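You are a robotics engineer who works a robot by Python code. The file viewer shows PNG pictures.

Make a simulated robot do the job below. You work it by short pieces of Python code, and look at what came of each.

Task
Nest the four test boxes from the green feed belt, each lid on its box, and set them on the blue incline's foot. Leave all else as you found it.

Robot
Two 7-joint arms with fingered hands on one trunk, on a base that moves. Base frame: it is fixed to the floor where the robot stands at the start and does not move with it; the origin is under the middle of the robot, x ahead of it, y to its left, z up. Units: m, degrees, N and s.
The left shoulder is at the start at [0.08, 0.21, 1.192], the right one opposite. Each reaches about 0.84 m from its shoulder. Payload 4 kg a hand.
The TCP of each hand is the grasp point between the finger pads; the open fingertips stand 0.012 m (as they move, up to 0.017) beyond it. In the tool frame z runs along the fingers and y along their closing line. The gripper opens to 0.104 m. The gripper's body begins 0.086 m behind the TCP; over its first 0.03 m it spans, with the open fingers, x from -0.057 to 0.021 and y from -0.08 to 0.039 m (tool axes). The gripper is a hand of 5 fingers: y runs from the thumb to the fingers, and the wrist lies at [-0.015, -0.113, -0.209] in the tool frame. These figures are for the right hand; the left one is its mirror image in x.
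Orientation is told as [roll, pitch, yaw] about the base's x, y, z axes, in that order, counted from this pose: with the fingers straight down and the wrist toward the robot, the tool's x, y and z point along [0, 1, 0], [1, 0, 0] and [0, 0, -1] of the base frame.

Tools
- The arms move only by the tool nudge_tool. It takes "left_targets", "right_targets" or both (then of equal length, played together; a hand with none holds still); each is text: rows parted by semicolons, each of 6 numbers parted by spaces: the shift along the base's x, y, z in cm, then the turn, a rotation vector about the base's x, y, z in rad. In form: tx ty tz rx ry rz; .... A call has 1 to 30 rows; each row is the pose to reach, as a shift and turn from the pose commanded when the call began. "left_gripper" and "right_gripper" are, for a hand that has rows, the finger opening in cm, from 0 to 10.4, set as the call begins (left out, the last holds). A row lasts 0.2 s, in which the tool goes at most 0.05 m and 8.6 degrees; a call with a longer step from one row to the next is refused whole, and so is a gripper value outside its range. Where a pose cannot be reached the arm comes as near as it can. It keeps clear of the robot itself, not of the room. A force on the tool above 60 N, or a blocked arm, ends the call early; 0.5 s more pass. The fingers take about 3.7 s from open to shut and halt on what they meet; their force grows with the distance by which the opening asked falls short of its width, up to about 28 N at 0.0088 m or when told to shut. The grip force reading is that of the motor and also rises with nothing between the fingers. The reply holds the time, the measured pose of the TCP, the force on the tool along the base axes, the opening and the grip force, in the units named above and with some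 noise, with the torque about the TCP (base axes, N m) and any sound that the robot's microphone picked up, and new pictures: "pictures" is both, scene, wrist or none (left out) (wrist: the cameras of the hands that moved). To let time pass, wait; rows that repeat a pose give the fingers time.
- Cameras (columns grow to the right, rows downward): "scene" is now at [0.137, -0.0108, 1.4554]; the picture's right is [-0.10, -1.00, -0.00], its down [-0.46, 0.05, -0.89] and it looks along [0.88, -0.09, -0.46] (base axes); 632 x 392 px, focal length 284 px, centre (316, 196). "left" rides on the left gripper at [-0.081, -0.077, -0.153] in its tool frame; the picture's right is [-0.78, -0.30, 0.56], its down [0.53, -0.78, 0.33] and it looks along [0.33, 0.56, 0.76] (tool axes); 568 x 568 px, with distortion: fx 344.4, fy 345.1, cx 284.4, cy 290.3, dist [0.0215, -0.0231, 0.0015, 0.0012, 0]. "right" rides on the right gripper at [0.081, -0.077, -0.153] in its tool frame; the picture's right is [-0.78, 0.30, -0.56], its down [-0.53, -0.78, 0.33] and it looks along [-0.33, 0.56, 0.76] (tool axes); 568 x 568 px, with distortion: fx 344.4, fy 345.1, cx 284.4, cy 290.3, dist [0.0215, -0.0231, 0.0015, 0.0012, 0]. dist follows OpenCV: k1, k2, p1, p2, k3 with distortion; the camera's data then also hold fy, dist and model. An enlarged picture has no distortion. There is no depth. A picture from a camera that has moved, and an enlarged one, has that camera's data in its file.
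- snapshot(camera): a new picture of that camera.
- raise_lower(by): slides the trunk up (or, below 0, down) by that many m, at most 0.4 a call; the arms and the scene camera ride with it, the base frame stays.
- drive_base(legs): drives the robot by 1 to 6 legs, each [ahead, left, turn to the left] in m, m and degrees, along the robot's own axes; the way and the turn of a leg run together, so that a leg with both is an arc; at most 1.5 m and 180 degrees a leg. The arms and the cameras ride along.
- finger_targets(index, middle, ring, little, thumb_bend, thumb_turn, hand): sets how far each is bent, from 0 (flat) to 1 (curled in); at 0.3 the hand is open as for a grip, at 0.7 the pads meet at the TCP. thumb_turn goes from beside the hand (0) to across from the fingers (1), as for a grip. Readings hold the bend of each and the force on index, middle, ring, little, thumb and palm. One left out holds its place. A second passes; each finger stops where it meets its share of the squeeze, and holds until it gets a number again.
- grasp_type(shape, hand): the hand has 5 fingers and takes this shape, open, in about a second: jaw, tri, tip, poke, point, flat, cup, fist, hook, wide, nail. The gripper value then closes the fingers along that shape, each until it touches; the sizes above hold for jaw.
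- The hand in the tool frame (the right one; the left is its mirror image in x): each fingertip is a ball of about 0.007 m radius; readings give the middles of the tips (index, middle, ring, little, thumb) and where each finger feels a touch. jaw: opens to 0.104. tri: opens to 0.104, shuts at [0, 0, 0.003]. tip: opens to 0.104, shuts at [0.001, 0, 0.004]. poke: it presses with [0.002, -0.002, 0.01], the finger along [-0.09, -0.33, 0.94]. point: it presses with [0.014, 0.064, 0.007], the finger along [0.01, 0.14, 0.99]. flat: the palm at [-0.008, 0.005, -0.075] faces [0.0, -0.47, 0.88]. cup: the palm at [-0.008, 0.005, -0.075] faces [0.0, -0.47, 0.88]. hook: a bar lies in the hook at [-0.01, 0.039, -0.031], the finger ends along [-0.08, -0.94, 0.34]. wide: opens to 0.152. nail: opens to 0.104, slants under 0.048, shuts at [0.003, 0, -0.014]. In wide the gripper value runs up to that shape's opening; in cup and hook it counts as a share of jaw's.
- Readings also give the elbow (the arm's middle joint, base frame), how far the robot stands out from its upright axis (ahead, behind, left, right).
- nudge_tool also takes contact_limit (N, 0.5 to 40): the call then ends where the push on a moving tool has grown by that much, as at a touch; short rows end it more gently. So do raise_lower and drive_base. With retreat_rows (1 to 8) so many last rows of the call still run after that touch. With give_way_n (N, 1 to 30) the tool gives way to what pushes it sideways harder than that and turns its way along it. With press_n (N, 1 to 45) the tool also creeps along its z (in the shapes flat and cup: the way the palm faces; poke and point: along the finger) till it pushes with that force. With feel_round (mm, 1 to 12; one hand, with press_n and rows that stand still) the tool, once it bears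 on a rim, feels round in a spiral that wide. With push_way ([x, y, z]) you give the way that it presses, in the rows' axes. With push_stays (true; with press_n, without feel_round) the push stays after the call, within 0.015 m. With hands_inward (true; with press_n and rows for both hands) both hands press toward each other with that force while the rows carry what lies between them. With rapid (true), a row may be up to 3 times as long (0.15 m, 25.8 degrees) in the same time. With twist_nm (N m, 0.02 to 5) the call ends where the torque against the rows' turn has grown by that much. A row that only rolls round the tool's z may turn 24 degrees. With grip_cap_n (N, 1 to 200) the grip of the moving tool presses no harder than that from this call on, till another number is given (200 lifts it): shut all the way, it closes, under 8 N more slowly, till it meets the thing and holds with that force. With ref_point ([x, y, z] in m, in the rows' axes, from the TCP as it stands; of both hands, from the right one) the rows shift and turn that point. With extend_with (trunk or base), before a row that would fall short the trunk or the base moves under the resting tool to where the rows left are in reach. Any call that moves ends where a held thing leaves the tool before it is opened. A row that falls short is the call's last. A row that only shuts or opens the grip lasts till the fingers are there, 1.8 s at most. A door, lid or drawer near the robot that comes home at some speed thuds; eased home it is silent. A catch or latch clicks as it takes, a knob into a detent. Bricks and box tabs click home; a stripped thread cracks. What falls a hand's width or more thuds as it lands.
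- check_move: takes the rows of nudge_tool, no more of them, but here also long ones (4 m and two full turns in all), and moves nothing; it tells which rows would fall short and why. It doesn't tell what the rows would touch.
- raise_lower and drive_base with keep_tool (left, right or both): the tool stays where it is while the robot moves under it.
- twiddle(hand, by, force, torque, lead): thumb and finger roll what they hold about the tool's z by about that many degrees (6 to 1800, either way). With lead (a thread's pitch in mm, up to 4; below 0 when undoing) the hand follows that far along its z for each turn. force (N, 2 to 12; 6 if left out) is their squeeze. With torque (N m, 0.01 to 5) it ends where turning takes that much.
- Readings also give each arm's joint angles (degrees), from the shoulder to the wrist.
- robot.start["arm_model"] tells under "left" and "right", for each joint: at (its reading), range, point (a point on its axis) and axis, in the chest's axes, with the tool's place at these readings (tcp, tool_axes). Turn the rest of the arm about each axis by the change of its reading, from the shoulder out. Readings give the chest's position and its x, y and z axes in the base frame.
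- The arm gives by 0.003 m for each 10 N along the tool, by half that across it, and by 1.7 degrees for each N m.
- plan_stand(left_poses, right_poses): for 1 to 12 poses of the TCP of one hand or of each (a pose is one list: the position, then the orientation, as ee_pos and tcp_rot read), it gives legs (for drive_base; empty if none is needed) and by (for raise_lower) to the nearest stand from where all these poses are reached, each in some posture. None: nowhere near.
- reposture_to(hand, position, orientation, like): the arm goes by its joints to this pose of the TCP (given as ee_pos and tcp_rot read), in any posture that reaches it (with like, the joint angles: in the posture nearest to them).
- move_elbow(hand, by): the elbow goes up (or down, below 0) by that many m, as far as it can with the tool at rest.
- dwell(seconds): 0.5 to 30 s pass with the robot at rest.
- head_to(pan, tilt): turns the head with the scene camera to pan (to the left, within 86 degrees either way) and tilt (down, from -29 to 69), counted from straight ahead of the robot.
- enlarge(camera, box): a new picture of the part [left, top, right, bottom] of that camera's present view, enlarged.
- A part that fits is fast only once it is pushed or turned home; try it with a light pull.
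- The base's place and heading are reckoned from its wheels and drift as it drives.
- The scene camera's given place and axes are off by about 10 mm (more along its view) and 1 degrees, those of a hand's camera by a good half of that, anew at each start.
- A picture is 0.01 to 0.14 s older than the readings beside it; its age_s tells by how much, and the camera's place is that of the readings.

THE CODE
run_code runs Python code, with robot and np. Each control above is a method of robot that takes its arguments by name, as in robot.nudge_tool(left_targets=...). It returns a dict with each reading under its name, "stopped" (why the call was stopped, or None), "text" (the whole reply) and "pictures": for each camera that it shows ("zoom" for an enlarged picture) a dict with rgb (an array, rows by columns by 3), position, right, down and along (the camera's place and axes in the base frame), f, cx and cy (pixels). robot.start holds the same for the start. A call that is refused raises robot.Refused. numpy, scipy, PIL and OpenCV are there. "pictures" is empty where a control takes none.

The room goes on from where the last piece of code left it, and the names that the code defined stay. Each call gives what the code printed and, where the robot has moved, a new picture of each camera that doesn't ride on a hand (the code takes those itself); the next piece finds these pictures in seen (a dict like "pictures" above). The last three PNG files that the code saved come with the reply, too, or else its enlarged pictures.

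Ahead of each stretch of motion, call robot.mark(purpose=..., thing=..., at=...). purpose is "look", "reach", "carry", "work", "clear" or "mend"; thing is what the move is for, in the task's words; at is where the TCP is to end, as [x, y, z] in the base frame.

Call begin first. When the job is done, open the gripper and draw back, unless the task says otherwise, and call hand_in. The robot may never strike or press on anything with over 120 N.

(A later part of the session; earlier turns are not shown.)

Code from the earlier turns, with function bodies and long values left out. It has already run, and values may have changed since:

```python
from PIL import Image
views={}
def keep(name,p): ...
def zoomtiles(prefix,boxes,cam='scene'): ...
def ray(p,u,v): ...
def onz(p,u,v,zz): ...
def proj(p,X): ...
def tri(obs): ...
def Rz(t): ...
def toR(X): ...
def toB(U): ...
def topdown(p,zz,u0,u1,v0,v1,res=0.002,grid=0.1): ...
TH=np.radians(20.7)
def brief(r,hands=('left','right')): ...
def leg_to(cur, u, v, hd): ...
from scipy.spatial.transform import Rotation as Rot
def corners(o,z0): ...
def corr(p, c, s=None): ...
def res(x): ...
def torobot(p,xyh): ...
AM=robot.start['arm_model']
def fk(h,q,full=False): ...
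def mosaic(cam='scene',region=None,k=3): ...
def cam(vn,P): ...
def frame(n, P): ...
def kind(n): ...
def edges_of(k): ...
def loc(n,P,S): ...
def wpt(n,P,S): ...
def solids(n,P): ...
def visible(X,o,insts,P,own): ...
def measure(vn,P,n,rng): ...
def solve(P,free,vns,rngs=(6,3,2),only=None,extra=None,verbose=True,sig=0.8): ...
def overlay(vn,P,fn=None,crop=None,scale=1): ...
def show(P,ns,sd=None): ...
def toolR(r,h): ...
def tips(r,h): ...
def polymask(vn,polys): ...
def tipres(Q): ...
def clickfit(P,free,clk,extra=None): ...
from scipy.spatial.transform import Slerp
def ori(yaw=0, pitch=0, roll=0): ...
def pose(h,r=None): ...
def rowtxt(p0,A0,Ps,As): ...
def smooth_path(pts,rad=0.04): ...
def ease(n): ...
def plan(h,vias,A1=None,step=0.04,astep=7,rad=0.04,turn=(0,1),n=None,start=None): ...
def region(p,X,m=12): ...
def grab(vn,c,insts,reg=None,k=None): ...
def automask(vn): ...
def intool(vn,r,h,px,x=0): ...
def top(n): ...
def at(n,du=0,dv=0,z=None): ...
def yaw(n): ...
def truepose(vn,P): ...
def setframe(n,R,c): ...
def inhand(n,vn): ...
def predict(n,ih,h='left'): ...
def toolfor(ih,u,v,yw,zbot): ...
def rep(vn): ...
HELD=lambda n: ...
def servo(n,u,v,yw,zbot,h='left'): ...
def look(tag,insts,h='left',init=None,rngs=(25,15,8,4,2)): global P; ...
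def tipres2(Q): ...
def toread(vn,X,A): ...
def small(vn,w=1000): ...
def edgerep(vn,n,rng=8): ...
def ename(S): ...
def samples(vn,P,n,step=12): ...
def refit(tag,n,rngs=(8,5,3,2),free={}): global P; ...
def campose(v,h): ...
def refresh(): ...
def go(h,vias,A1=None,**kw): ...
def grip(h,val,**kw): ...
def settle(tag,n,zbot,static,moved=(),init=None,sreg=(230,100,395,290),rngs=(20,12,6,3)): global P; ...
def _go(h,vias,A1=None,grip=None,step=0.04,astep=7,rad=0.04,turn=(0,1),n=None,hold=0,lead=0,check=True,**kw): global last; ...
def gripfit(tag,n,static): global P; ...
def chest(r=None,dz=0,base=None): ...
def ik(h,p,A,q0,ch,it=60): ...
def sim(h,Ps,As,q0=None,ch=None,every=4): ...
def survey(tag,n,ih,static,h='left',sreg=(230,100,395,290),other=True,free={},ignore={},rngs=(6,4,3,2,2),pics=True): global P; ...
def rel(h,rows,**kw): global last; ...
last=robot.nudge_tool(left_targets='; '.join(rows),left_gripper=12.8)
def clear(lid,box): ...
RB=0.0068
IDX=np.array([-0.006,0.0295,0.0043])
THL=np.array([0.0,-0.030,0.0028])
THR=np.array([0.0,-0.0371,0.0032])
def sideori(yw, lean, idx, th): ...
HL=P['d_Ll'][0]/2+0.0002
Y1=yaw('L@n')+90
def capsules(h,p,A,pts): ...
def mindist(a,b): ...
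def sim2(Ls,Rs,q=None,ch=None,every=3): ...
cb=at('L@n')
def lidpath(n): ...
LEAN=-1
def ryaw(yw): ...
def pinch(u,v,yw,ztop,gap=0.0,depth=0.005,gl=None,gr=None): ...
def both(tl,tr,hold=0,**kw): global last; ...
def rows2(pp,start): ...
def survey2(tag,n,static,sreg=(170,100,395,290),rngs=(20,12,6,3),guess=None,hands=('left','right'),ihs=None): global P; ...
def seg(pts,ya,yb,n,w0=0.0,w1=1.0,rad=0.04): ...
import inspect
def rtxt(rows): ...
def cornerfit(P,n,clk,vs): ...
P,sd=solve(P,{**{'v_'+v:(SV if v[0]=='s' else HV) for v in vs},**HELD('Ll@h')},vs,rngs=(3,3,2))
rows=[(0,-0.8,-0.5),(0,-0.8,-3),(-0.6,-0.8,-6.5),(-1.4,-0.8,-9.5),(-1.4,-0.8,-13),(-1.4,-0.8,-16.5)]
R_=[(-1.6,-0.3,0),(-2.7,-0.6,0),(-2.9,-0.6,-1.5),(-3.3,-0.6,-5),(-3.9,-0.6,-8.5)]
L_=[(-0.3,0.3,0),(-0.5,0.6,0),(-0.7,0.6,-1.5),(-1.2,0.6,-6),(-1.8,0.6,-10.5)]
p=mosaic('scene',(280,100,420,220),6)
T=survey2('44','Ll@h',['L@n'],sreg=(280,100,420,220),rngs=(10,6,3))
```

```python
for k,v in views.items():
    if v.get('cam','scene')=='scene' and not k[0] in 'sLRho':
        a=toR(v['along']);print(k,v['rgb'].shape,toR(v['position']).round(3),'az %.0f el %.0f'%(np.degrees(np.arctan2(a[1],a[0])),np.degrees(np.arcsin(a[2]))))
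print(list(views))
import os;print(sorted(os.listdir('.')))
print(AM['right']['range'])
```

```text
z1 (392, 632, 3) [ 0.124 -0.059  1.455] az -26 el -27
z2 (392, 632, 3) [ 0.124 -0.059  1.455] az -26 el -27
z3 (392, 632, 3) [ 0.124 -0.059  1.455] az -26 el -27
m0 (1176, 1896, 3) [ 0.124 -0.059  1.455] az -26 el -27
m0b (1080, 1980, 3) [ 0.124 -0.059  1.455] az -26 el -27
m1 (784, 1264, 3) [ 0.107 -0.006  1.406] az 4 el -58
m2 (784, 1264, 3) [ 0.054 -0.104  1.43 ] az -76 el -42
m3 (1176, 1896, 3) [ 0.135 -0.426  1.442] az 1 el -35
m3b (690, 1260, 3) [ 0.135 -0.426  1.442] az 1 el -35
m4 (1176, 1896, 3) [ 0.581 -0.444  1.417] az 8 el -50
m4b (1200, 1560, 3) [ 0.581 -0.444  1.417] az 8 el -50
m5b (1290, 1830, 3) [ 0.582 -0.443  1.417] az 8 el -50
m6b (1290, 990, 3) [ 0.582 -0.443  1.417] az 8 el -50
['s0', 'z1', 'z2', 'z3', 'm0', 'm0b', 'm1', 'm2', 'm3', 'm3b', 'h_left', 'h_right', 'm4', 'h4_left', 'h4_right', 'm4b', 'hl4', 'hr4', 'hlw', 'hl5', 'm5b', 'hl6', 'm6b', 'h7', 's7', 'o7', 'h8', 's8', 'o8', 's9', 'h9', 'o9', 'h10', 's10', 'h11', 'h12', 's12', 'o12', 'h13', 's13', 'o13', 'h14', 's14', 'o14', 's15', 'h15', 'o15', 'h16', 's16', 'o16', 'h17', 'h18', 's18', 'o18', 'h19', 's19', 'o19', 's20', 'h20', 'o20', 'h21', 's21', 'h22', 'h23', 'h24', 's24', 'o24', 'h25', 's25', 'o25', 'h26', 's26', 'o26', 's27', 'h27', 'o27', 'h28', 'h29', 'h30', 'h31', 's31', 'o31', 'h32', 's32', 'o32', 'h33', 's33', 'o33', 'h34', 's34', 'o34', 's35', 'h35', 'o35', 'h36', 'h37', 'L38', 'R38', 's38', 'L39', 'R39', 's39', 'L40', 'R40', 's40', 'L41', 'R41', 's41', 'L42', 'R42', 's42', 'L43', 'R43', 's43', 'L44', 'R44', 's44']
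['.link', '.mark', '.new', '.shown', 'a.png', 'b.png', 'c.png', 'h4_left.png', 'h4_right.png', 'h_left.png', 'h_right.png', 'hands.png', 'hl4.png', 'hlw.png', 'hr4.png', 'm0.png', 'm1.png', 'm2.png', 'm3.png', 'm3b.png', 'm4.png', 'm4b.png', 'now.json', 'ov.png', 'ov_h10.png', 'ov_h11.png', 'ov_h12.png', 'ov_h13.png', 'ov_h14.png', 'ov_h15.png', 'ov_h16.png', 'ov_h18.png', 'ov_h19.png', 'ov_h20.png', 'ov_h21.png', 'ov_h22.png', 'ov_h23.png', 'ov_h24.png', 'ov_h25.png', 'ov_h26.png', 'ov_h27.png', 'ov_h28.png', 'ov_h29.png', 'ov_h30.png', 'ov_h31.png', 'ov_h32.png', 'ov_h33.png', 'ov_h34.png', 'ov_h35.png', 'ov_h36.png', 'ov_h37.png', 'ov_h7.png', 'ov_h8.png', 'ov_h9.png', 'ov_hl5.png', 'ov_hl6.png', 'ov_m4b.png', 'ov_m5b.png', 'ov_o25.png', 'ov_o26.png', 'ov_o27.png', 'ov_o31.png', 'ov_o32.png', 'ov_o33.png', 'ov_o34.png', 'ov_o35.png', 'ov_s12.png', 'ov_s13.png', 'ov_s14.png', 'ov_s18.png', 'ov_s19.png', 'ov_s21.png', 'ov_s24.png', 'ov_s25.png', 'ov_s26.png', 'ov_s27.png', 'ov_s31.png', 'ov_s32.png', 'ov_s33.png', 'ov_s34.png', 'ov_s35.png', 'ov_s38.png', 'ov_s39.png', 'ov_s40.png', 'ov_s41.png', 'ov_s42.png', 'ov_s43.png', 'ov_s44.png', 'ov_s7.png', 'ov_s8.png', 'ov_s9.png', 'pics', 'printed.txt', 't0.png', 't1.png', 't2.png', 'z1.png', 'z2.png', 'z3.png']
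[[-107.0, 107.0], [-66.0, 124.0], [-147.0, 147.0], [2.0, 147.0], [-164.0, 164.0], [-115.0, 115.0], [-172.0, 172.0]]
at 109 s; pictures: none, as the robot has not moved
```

```python
for k,n in [('m2','a.png'),('m3','b.png'),('m0','c.png')]: Image.fromarray(views[k]['rgb']).save(n)
```

```text
at 109 s; pictures: a.png, b.png, c.png
```

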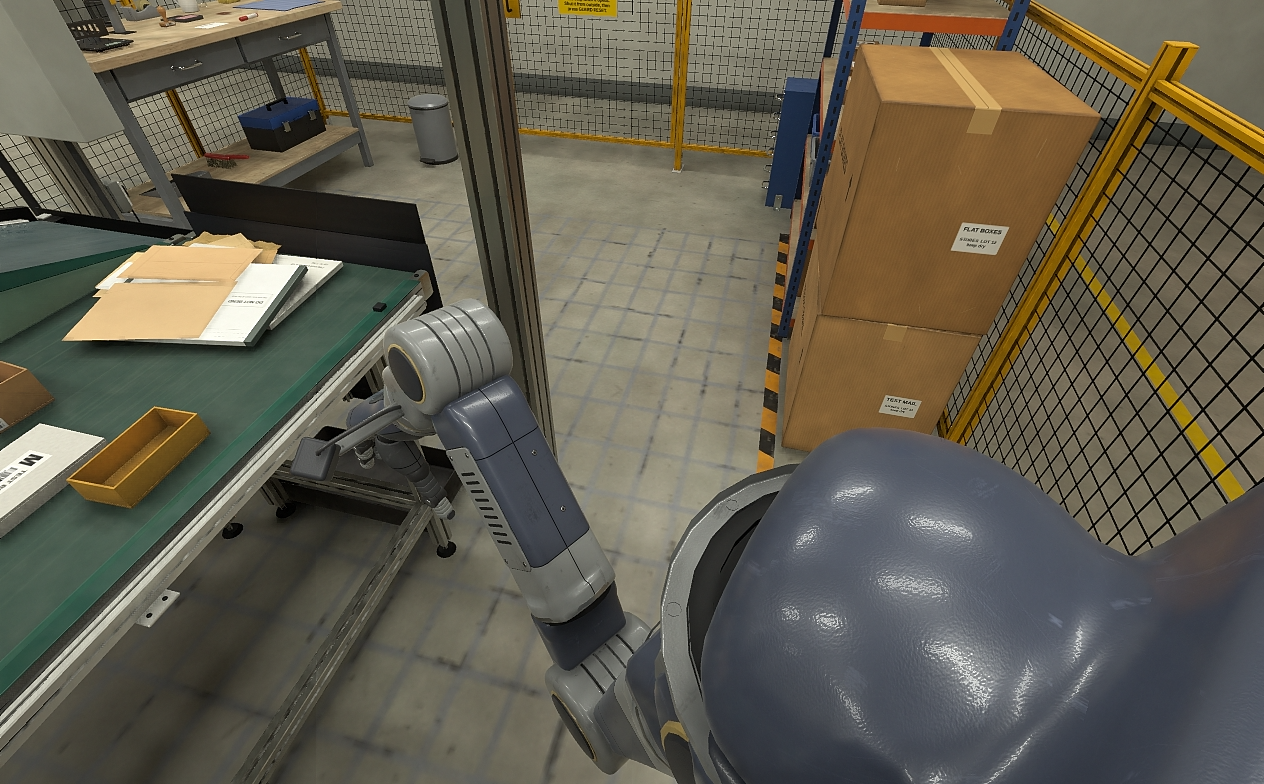

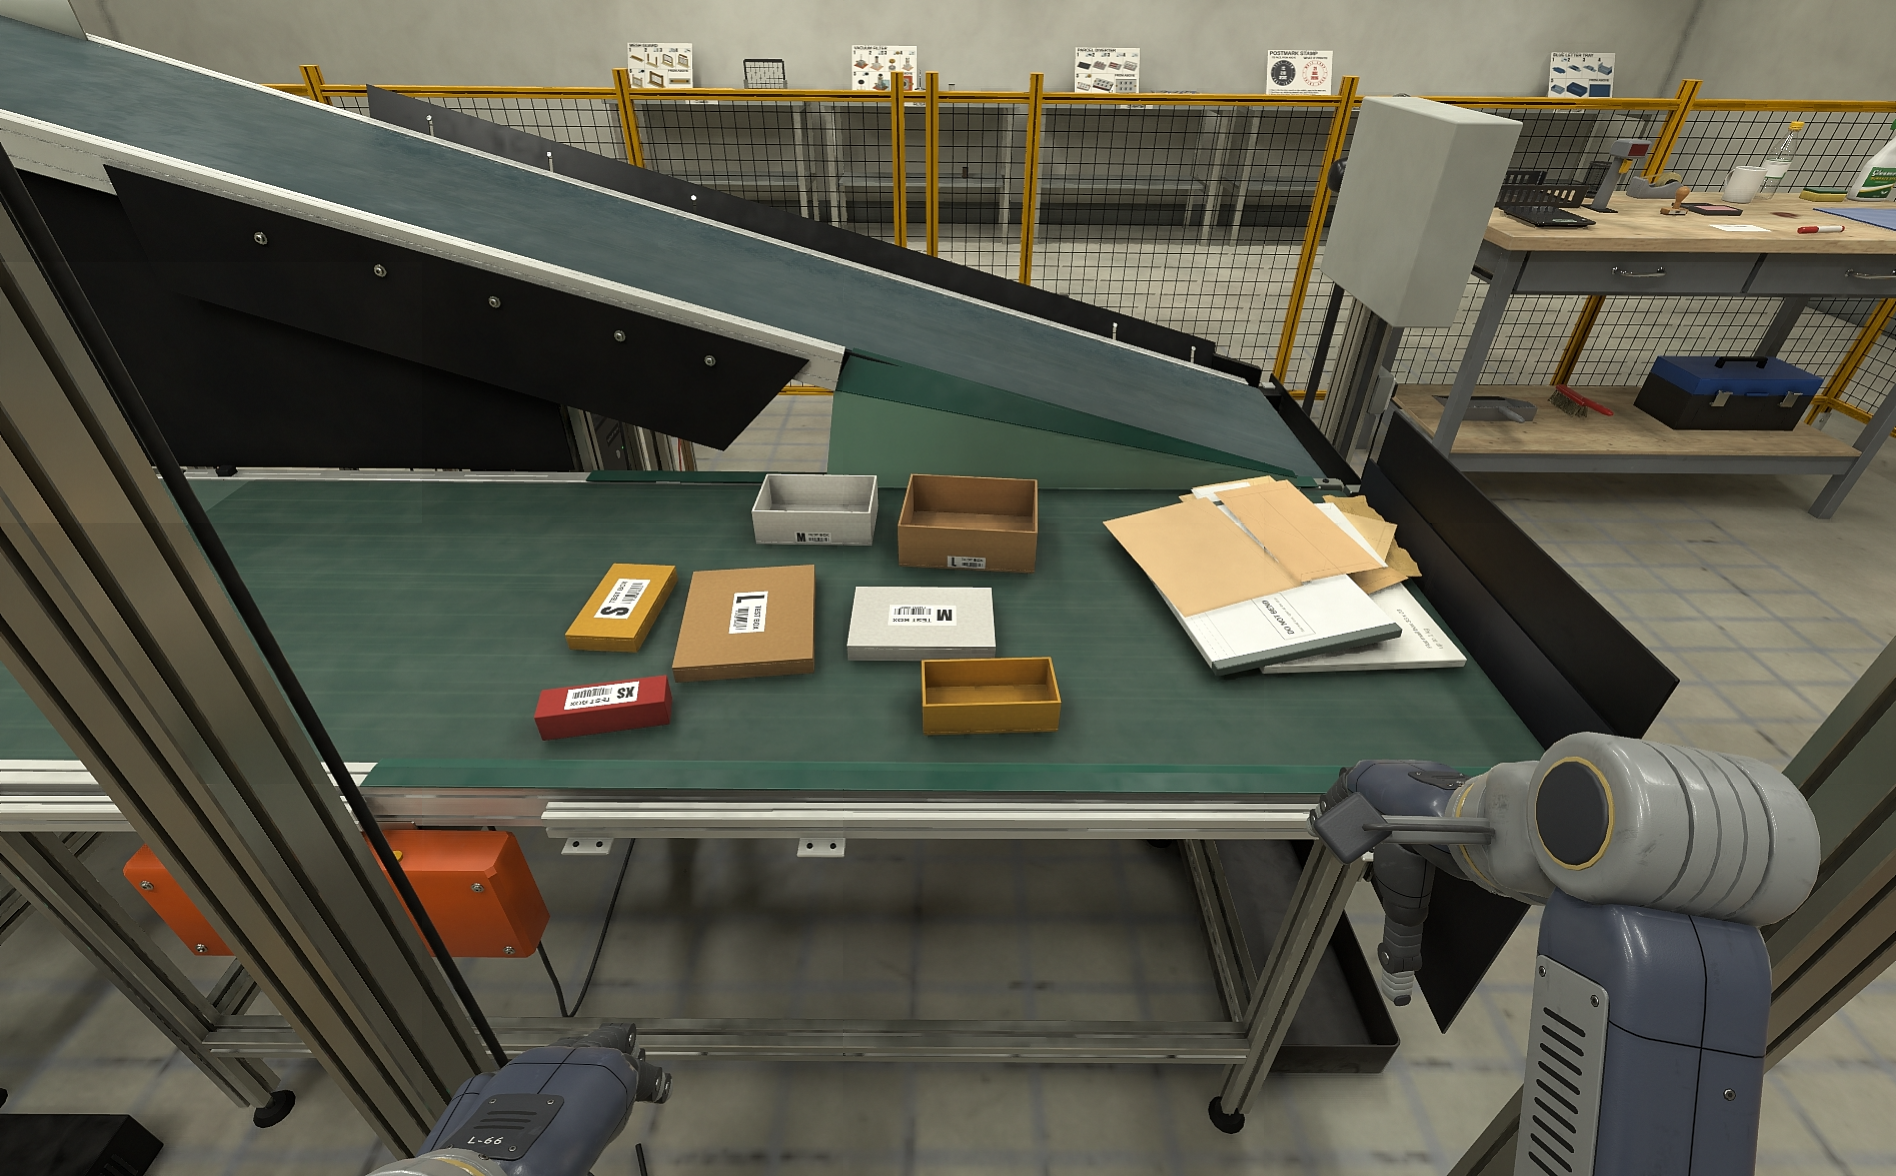

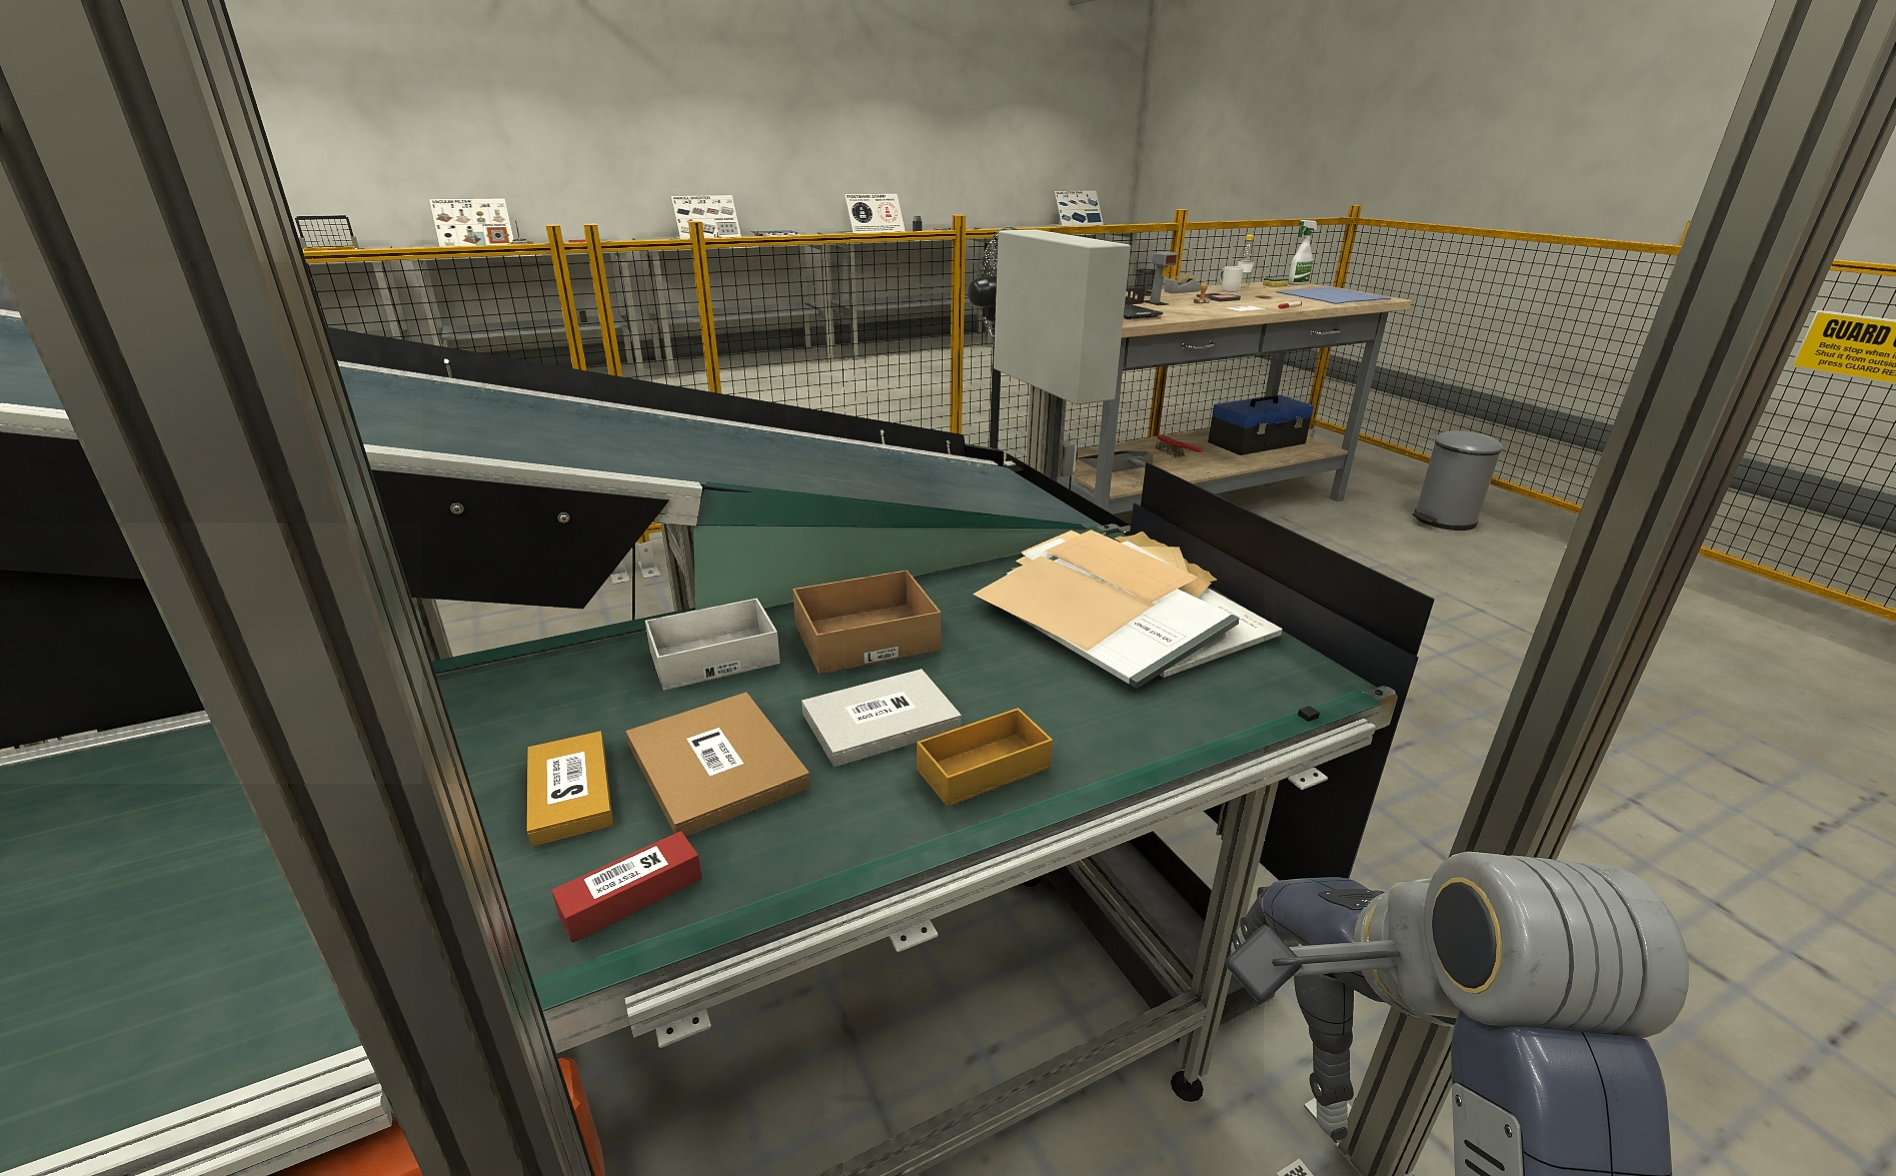

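```python
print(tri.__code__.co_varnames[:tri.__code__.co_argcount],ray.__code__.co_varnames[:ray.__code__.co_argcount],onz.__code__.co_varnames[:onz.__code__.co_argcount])
def RAY(p,px):
    d=p['along']+(px[0]-p['cx'])/p['f']*p['right']+(px[1]-p['cy'])/p['f']*p['down'];return d/np.linalg.norm(d)
def TRI(obs):
    A=np.zeros((3,3));b=np.zeros(3)
    for p,px in obs: d=RAY(p,px);M=np.eye(3)-np.outer(d,d);A+=M;b+=M@p['position']
    X=np.linalg.solve(A,b);return toR(X),[np.round(np.ravel(proj(p,X[None]))-px,1).tolist() for p,px in obs]
def ONZ(p,px,z):
    d=RAY(p,px);return toR(p['position']+d*(z-p['position'][2])/d[2])
C=lambda k:corr(views[k],P['cam_scene'])
print('envelope corner',TRI([(C('m0'),(974,595)),(C('m3'),(1103,522)),(C('s44'),(792,457)),(C('m2'),(64,340))]))
print('envelope near corner',TRI([(C('m0'),(1086,649)),(C('m3'),(1185,616)),(C('m2'),(199,337))]))
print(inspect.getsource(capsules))
```

```text
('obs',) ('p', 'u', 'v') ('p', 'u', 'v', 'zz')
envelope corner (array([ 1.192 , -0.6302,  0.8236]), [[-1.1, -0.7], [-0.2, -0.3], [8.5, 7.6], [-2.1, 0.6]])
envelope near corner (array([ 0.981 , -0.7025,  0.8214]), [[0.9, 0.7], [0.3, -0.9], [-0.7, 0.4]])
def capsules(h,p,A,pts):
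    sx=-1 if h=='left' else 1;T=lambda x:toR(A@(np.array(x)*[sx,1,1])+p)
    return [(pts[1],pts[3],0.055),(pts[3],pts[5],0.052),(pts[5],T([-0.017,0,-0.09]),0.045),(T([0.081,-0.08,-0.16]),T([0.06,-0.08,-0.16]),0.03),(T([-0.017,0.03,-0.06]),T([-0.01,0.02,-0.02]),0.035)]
at 109 s; pictures: none, as the robot has not moved
```

```python
IDR=np.array([0.0059,0.0363,0.0038]);THB=np.array([0.0,-0.0371,0.0030]);MX=np.array([-1,1,1])
def spheres(h):
    T=[[0.0059,0.0363,0.0038],[-0.0105,0.0363,0.0036],[-0.0271,0.037,0.0003],[-0.0416,0.0394,-0.012]];K=[0.012,-0.007,-0.026,-0.046];S=[]
    for t,kx in zip(T,K):
        t=np.array(t);d=t+[0.15*(kx-t[0]),0.014,-0.016];m=np.array([(t[0]+kx)/2,0.058,t[2]-0.042]);k=np.array([kx,0.03,-0.085])
        S+=[(t,0.0068),(d,0.0085),((d+m)/2,0.0085),(m,0.0095),((m+k)/2,0.0105),(k,0.012)]
    S+=[(THB,0.0068),(THB+[0,-0.005,-0.01],0.008),(THB+[0,-0.011,-0.02],0.0095),(THB+[0,-0.01,-0.04],0.012),(THB+[0,-0.004,-0.062],0.016),(np.array([-0.04,-0.01,-0.1]),0.018)]
    return np.array([s[0] for s in S])*(MX if h=='left' else 1),np.array([s[1] for s in S])
def sdbox(X,c,hw):
    q=np.abs(X-c)-hw;return np.linalg.norm(np.maximum(q,0),axis=1)+np.minimum(q.max(1),0)
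Rb,cbx=frame('L@n',P);zb=cbx[2]
def clr(h,p,A,Rb=Rb,cbx=cbx):
    S,r=spheres(h);W=S@A.T+p;X=(W-cbx)@Rb
    env=np.array([[1.192,-0.630,0.824],[1.17,-0.637,0.824],[1.14,-0.648,0.824],[1.20,-0.65,0.828],[1.21,-0.67,0.832]])
    return np.array([(sdbox(X,[0,0,0.031],[0.072,0.09,0.031])-r).min(),(sdbox(X,[0,0,0.0556],[0.0762,0.0942,0.0107])-r).min(),(X[:,2]-r).min(),(np.linalg.norm(toR(W)[:,None]-env,axis=2).min(1)-r).min()])*1000
LN=26;HG=0.026
def boxgrip(h,gap=0.0,dz=0.0,lean=LN):
    s=1 if h=='left' else -1;i,t=(IDR*MX,THB*MX) if h=='left' else (IDR,THB)
    A=sideori(yaw('L@n')-s*0.5,-s*lean,i,t);return cbx+Rb@np.array([0,s*(0.09+RB+gap),HG+dz])-A@(i+t)/2,A
def regrip(h,n=12):
    s=1 if h=='left' else -1;p0,A0=T[h];p1,A1=boxgrip(h,0.007);th=THB*(MX if h=='left' else 1);t0=p0+A0@th;t1=p1+A1@th;out=[];e=Rb[:,1]*s
    sl=Slerp([0,1],Rot.from_matrix([A0,A1]));ss=lambda x:(lambda y:y*y*(3-2*y))(np.clip(x,0,1))
    for w in np.arange(1,n+1)/n:
        A=sl([ss((w-0.04)/0.92)]).as_matrix()[0];t=t0+(t1-t0)*np.array([ss(w),ss(w),ss((w-0.5)/0.5)])+e*0.014*ss(w/0.25)*(1-ss((w-0.45)/0.55))+np.array([0,0,0.006 if h=='right' else 0])*ss((w-0.12)/0.25)*(1-ss((w-0.5)/0.4))
        out.append((t-A@th,A))
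    return out
RG={h:regrip(h,13) for h in('left','right')}
for h in RG:
    print(h);[print(toR(p).round(3),clr(h,p,A).round(1)) for p,A in RG[h]]
qq=sim2(RG['left'],RG['right'])
```

```text
left
[ 1.182 -0.334  0.867] [  7.1   2.9  55.4 288.7]
[ 1.183 -0.328  0.867] [ 13.4   8.9  55.4 295. ]
[ 1.183 -0.323  0.867] [ 18.1  13.6  55.2 299.4]
[ 1.183 -0.322  0.866] [ 18.6  14.4  54.5 299.8]
[ 1.183 -0.322  0.866] [ 19.   14.8  53.5 299.9]
[ 1.183 -0.322  0.866] [ 19.4  15.2  52.4 300.1]
[ 1.183 -0.322  0.865] [ 18.8  14.6  49.8 299.2]
[ 1.183 -0.324  0.861] [ 17.1  12.9  43.7 296.7]
[ 1.182 -0.326  0.853] [ 14.6  10.4  35.1 293.4]
[ 1.182 -0.329  0.845] [ 11.8   7.9  25.5 290. ]
[ 1.182 -0.331  0.837] [  9.2   8.3  16.7 287. ]
[ 1.182 -0.333  0.831] [  7.4   8.4  10.3 285. ]
[ 1.182 -0.334  0.829] [  6.7   8.4   7.9 284.3]
right
[ 1.193 -0.516  0.877] [ 3.7 -0.5 55.  89.6]
[ 1.192 -0.524  0.877] [10.2  6.  55.3 85.6]
[ 1.191 -0.53   0.879] [15.2 10.9 57.4 84. ]
[ 1.19  -0.533  0.881] [16.5 11.8 60.  86.2]
[ 1.188 -0.537  0.881] [15.4 11.1 61.  87.7]
[ 1.186 -0.542  0.88 ] [12.3  7.9 61.  88.4]
[ 1.184 -0.545  0.877] [10.7  4.8 60.2 83.1]
[ 1.181 -0.548  0.87 ] [ 3.7 -0.8 54.9 68.2]
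[ 1.178 -0.55   0.86 ] [ 0.1 -4.1 44.2 52.7]
[ 1.175 -0.55   0.848] [ 3.9 -0.3 30.3 39.4]
[ 1.173 -0.55   0.838] [ 6.2  5.8 18.2 31.3]
[ 1.171 -0.55   0.831] [ 7.   8.3 10.4 28.9]
[ 1.17  -0.549  0.829] [ 6.7  8.4  7.9 28. ]
0 L e0.000 [ -6.  55.  -6.  45.  -3. -62.  14.] [ 0.78 -0.27  1.  ] | R e0.000 [  2.  58.  -8.  34.  52. -55. -59.] [ 0.79 -0.67  1.01] gap 0.092
3 L e0.000 [ -4.  55.  -3.  45.   3. -62.  10.] [ 0.78 -0.26  1.  ] | R e0.000 [  3.  55.  -9.  39.  46. -55. -43.] [ 0.78 -0.68  1.  ] gap 0.115
6 L e0.000 [ -2.  55.   1.  44.  11. -61.   6.] [ 0.77 -0.25  1.  ] | R e0.000 [  3.  52.  -8.  46.  35. -55. -15.] [ 0.77 -0.68  0.99] gap 0.128
9 L e0.000 [ -1.  54.   5.  39.  19. -57.   0.] [ 0.77 -0.25  1.  ] | R e0.000 [  1.  49.  -7.  47.  24. -55.   9.] [ 0.76 -0.67  0.98] gap 0.139
12 L e0.000 [ -1.  54.   6.  36.  22. -55.  -2.] [ 0.77 -0.25  1.  ] | R e0.000 [  0.  48.  -7.  47.  21. -54.  16.] [ 0.75 -0.67  0.97] gap 0.140
min gap 0.092
at 109 s; pictures: none, as the robot has not moved
```

```python
ss=lambda x:(lambda y:y*y*(3-2*y))(np.clip(x,0,1))
def regrip(h,n=12):
    s=1 if h=='left' else -1;p0,A0=T[h];p1,A1=boxgrip(h,0.005);th=THB*(MX if h=='left' else 1);t0=p0+A0@th;t1=p1+A1@th;out=[];e=Rb[:,1]*s
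    sl=Slerp([0,1],Rot.from_matrix([A0,A1]))
    for w in np.arange(1,n+1)/n:
        k=np.clip((w-0.04)/0.76,0,1);A=sl([0.4*k+0.6*ss(k)]).as_matrix()[0]
        t=t0+(t1-t0)*np.array([ss(w),ss(w),ss((w-0.58)/0.42)])+e*(0.020 if s<0 else 0.012)*ss(w/0.28)*(1-ss((w-0.55)/0.45))+np.array([0,0,0.003 if h=='right' else 0])*ss((w-0.12)/0.25)*(1-ss((w-0.55)/0.4))
        out.append((t-A@th,A))
    return out
RG={h:regrip(h,14) for h in('left','right')}
for h in RG:
    print(h,np.array([clr(h,p,A) for p,A in RG[h]]).T.round(0))
    print('turn/row',[round(np.degrees(Rot.from_matrix(b[1]@a[1].T).magnitude()),1) for a,b in zip(RG[h],RG[h][1:])])
qq=sim2(RG['left'],RG['right'],every=0)
GR={h:boxgrip(h) for h in RG}
def carry(h,c,R=np.eye(3)):
    p,A=GR[h];return toB(c)+R@(p-cbx),R@A
def carrypath(vias,R1,n,R0_=np.eye(3),rad=0.05):
    pts,s=smooth_path(vias,rad);sl=Slerp([0,1],Rot.from_matrix([R0_,R1]));return [(np.array([np.interp(e*s[-1],s,pts[:,i]) for i in range(3)]),sl([min(e,1)]).as_matrix()[0]) for e in ease(n)]
def RR(yw=0,pitch=0): return Rz(TH)@Rot.from_euler('xyz',[0,pitch,yw],degrees=True).as_matrix()@Rz(-TH-np.radians(yaw('L@n')))
c0=toR(cbx)
for ahead,z,pt in [(0.45,0.90,0),(0.42,0.87,0),(0.48,0.9,0),(0.45,0.92,-10)]:
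    cp=carrypath([c0,c0+[0,0,0.05],[0.464+ahead,-0.4536,z]],RR(0.3,pt),12);print(ahead,z,pt)
    sim2([carry('left',*x) for x in cp],[carry('right',*x) for x in cp],q=qq,every=11)
```

```text
left [[  6.  10.  14.  16.  16.  16.  17.  17.  15.  13.  10.   7.   5.   5.]
 [  2.   6.  10.  12.  12.  12.  12.  12.  11.   9.   6.   7.   7.   6.]
 [ 55.  55.  55.  54.  53.  51.  49.  48.  44.  36.  27.  18.  11.   8.]
 [287. 292. 296. 297. 297. 297. 297. 297. 295. 292. 288. 285. 283. 282.]]
turn/row [np.float64(1.6), np.float64(2.2), np.float64(2.6), np.float64(2.9), np.float64(3.0), np.float64(3.0), np.float64(2.9), np.float64(2.5), np.float64(2.1), np.float64(1.5), np.float64(0.2), np.float64(0.0), np.float64(0.0)]
right [[ 4. 11. 14. 13. 11. 11.  9. 11. 12. 13. 13.  9.  6.  5.]
 [-0.  7.  9.  8.  6.  5.  4.  5.  7.  9.  9.  8.  7.  6.]
 [55. 55. 56. 57. 58. 58. 58. 58. 51. 40. 28. 18. 11.  8.]
 [90. 85. 81. 80. 82. 82. 73. 61. 50. 38. 29. 28. 30. 29.]]
turn/row [np.float64(3.9), np.float64(5.3), np.float64(6.3), np.float64(7.0), np.float64(7.3), np.float64(7.3), np.float64(6.9), np.float64(6.1), np.float64(5.0), np.float64(3.5), np.float64(0.5), np.float64(0.0), np.float64(0.0)]
min gap 0.09
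0.45 0.9 0
0 L e0.000 [ -1.  54.   6.  37.  22. -56.  -1.] [ 0.77 -0.25  1.  ] | R e0.000 [ -0.  48.  -7.  47.  20. -54.  18.] [ 0.75 -0.67  0.98] gap 0.126
11 L e0.000 [ -7.  13.   4. 120.  16. -93.  22.] [ 0.59 -0.25  0.89] | R e0.000 [  5.  13.  -9. 120.  17. -92.  24.] [ 0.59 -0.67  0.89] gap 0.126
min gap 0.126
0.42 0.87 0
0 L e0.000 [ -1.  54.   6.  38.  21. -56.  -0.] [ 0.77 -0.25  1.  ] | R e0.000 [ -0.  48.  -7.  47.  20. -54.  18.] [ 0.75 -0.67  0.98] gap 0.126
11 L e0.000 [ -7.   3.   4. 123.  16. -86.  21.] [ 0.54 -0.25  0.89] | R e0.000 [  6.   3.  -9. 123.  16. -86.  21.] [ 0.54 -0.67  0.89] gap 0.126
min gap 0.126
0.48 0.9 0
0 L e0.000 [ -1.  54.   6.  37.  22. -56.  -1.] [ 0.77 -0.25  1.  ] | R e0.000 [ -0.  48.  -7.  47.  21. -54.  18.] [ 0.75 -0.67  0.98] gap 0.126
11 L e0.000 [ -6.  18.   5. 113.  16. -91.  21.] [ 0.62 -0.25  0.9 ] | R e0.000 [  5.  18.  -8. 114.  18. -90.  24.] [ 0.62 -0.67  0.9 ] gap 0.126
min gap 0.126
0.45 0.92 -10
0 L e0.000 [ -1.  53.   6.  38.  22. -56.  -1.] [ 0.77 -0.25  1.  ] | R e0.000 [ -0.  48.  -7.  47.  20. -54.  18.] [ 0.75 -0.67  0.97] gap 0.126
11 L e0.000 [ -7.   6.   4. 126.  16. -83.  19.] [ 0.56 -0.25  0.89] | R e0.000 [  5.   6.  -9. 126.  16. -83.  20.] [ 0.56 -0.67  0.89] gap 0.126
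min gap 0.126
at 109 s; pictures: none, as the robot has not moved
```

```python
robot.mark(purpose='reach',thing='nested test boxes (box L)',at=RG['right'][-1][0].tolist())
tl=rowtxt(*T['left'],[x[0] for x in RG['left']],[x[1] for x in RG['left']]);tr=rowtxt(*T['right'],[x[0] for x in RG['right']],[x[1] for x in RG['right']])
both(tl,tr,hold=0,left_gripper=5.8)
P['p_Ll@n']=P['p_Ll@h'].copy();P['e_Ll@n']=P['e_Ll@h'].copy()
T=survey2('45','Ll@h',['L@n'],sreg=(270,100,440,220),rngs=(14,8,4))
clear('Ll@h','L@n')
for h in T: print(h,(((np.array(last[h+'_fingertips'])@T[h][1].T+T[h][0]-cbx)@Rb)*1000).round(1).tolist())
```

```text
t 112.5 stopped: None base [0.595, -0.2639, 21.0] chest [0.5967, -0.2617, 1.1911]
left pos [1.2234, 0.1032, 0.829] room [ 1.1809 -0.3359  0.829 ] rot [-25.9, 1.6, 21.7] F [-0.7, -0.5, -0.2] T [0.02, 0.0, -0.02] gap 0.0594 grip 0.1 ff [0.0, 0.0, 0.0, 0.1, 0.0, 0.0] elbow(room) [ 0.7673 -0.2517  0.9939] q [-1.1, 52.8, 6.1, 37.5, 21.8, -55.3, -1.2]
right pos [1.2869, -0.0988, 0.8276] room [ 1.1689 -0.5473  0.8276] rot [26.0, 1.4, 13.8] F [0.4, 0.2, 0.5] T [0.0, 0.01, 0.02] gap 0.0585 grip 0.1 ff [0.0, 0.0, 0.0, 0.1, 0.0, 0.0] elbow(room) [ 0.7463 -0.6709  0.9696] q [0.7, 46.9, -8.2, 47.4, 21.5, -53.4, 17.1]
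   left joints allow a turn about the tool's z of : [30.0, -60.0]
   right joints allow a turn about the tool's z of : [60.0, -50.0]
left settled [ 1.1794 -0.3361  0.8283] [[-0.0057, 0.0373, 0.0041], [0.0114, 0.0362, 0.0045], [0.028, 0.036, 0.0005], [0.043, 0.0382, -0.012], [-0.0002, -0.0376, 0.003]]
right settled [ 1.17   -0.5457  0.8256] [[0.0059, 0.0363, 0.0038], [-0.0105, 0.0363, 0.0036], [-0.0271, 0.037, 0.0003], [-0.0416, 0.0394, -0.012], [-0.0001, -0.0374, 0.003]]
L45 {'Ll@h': (28, 0.03)}
R45 {'Ll@h': (21, 0.1)}
s45 {'L@n': (24, 0.48), 'Ll@h': (65, 0.03)}
Ll@h uv [ 1.1738 -0.4415] yaw 87.83 dims [187.9 151.9  21.4] zbot 0.8456 tilt [-0.08 -0.02] 
L45 Ll@h Ft(12)0.0 Rt(16)0.0
R45 Ll@h Rt(10)1.8 Nt(12)0.0 Lt(5)0.0
s45 Ll@h Ft(9)-0.0 FLv(1)-0.0 Rt(16)0.0 Nt(7)-0.1 Lt(16)-0.0 Lb(16)0.0
L45 true-read (mm) [ 0.601  -0.5082  0.5533] deg [-0.0664 -0.031   0.024 ]
left tips in the thing (mm) [[100.3, -39.7, -19.0], [115.4, -37.6, -26.8], [132.0, -36.3, -30.4], [151.1, -37.6, -25.8], [101.6, 35.4, -18.2]]
R45 true-read (mm) [ 0.6443  0.3121 -0.0549] deg [ 0.0411 -0.0163  0.0625]
right tips in the thing (mm) [[-100.0, -37.4, -22.0], [-114.7, -36.0, -29.0], [-131.0, -35.3, -33.4], [-149.6, -36.3, -28.8], [-99.6, 36.5, -21.9]]
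play at FL FR NR NL: across [ 4.89 -2.48  0.53  1.88] along [-0.19  2.23  0.26  2.67] height [-17.72 -17.66 -17.4  -17.45]
left [[35.9, 100.7, 25.7], [33.5, 115.7, 17.9], [32.0, 132.4, 14.2], [33.0, 151.4, 18.8], [-39.2, 100.7, 26.4]]
right [[36.9, -99.6, 23.0], [35.8, -114.4, 15.9], [35.3, -130.7, 11.6], [36.6, -149.3, 16.2], [-37.0, -100.4, 23.0]]
at 113 s; pictures: scene, x.png, hands.png, ov_s45.png
```

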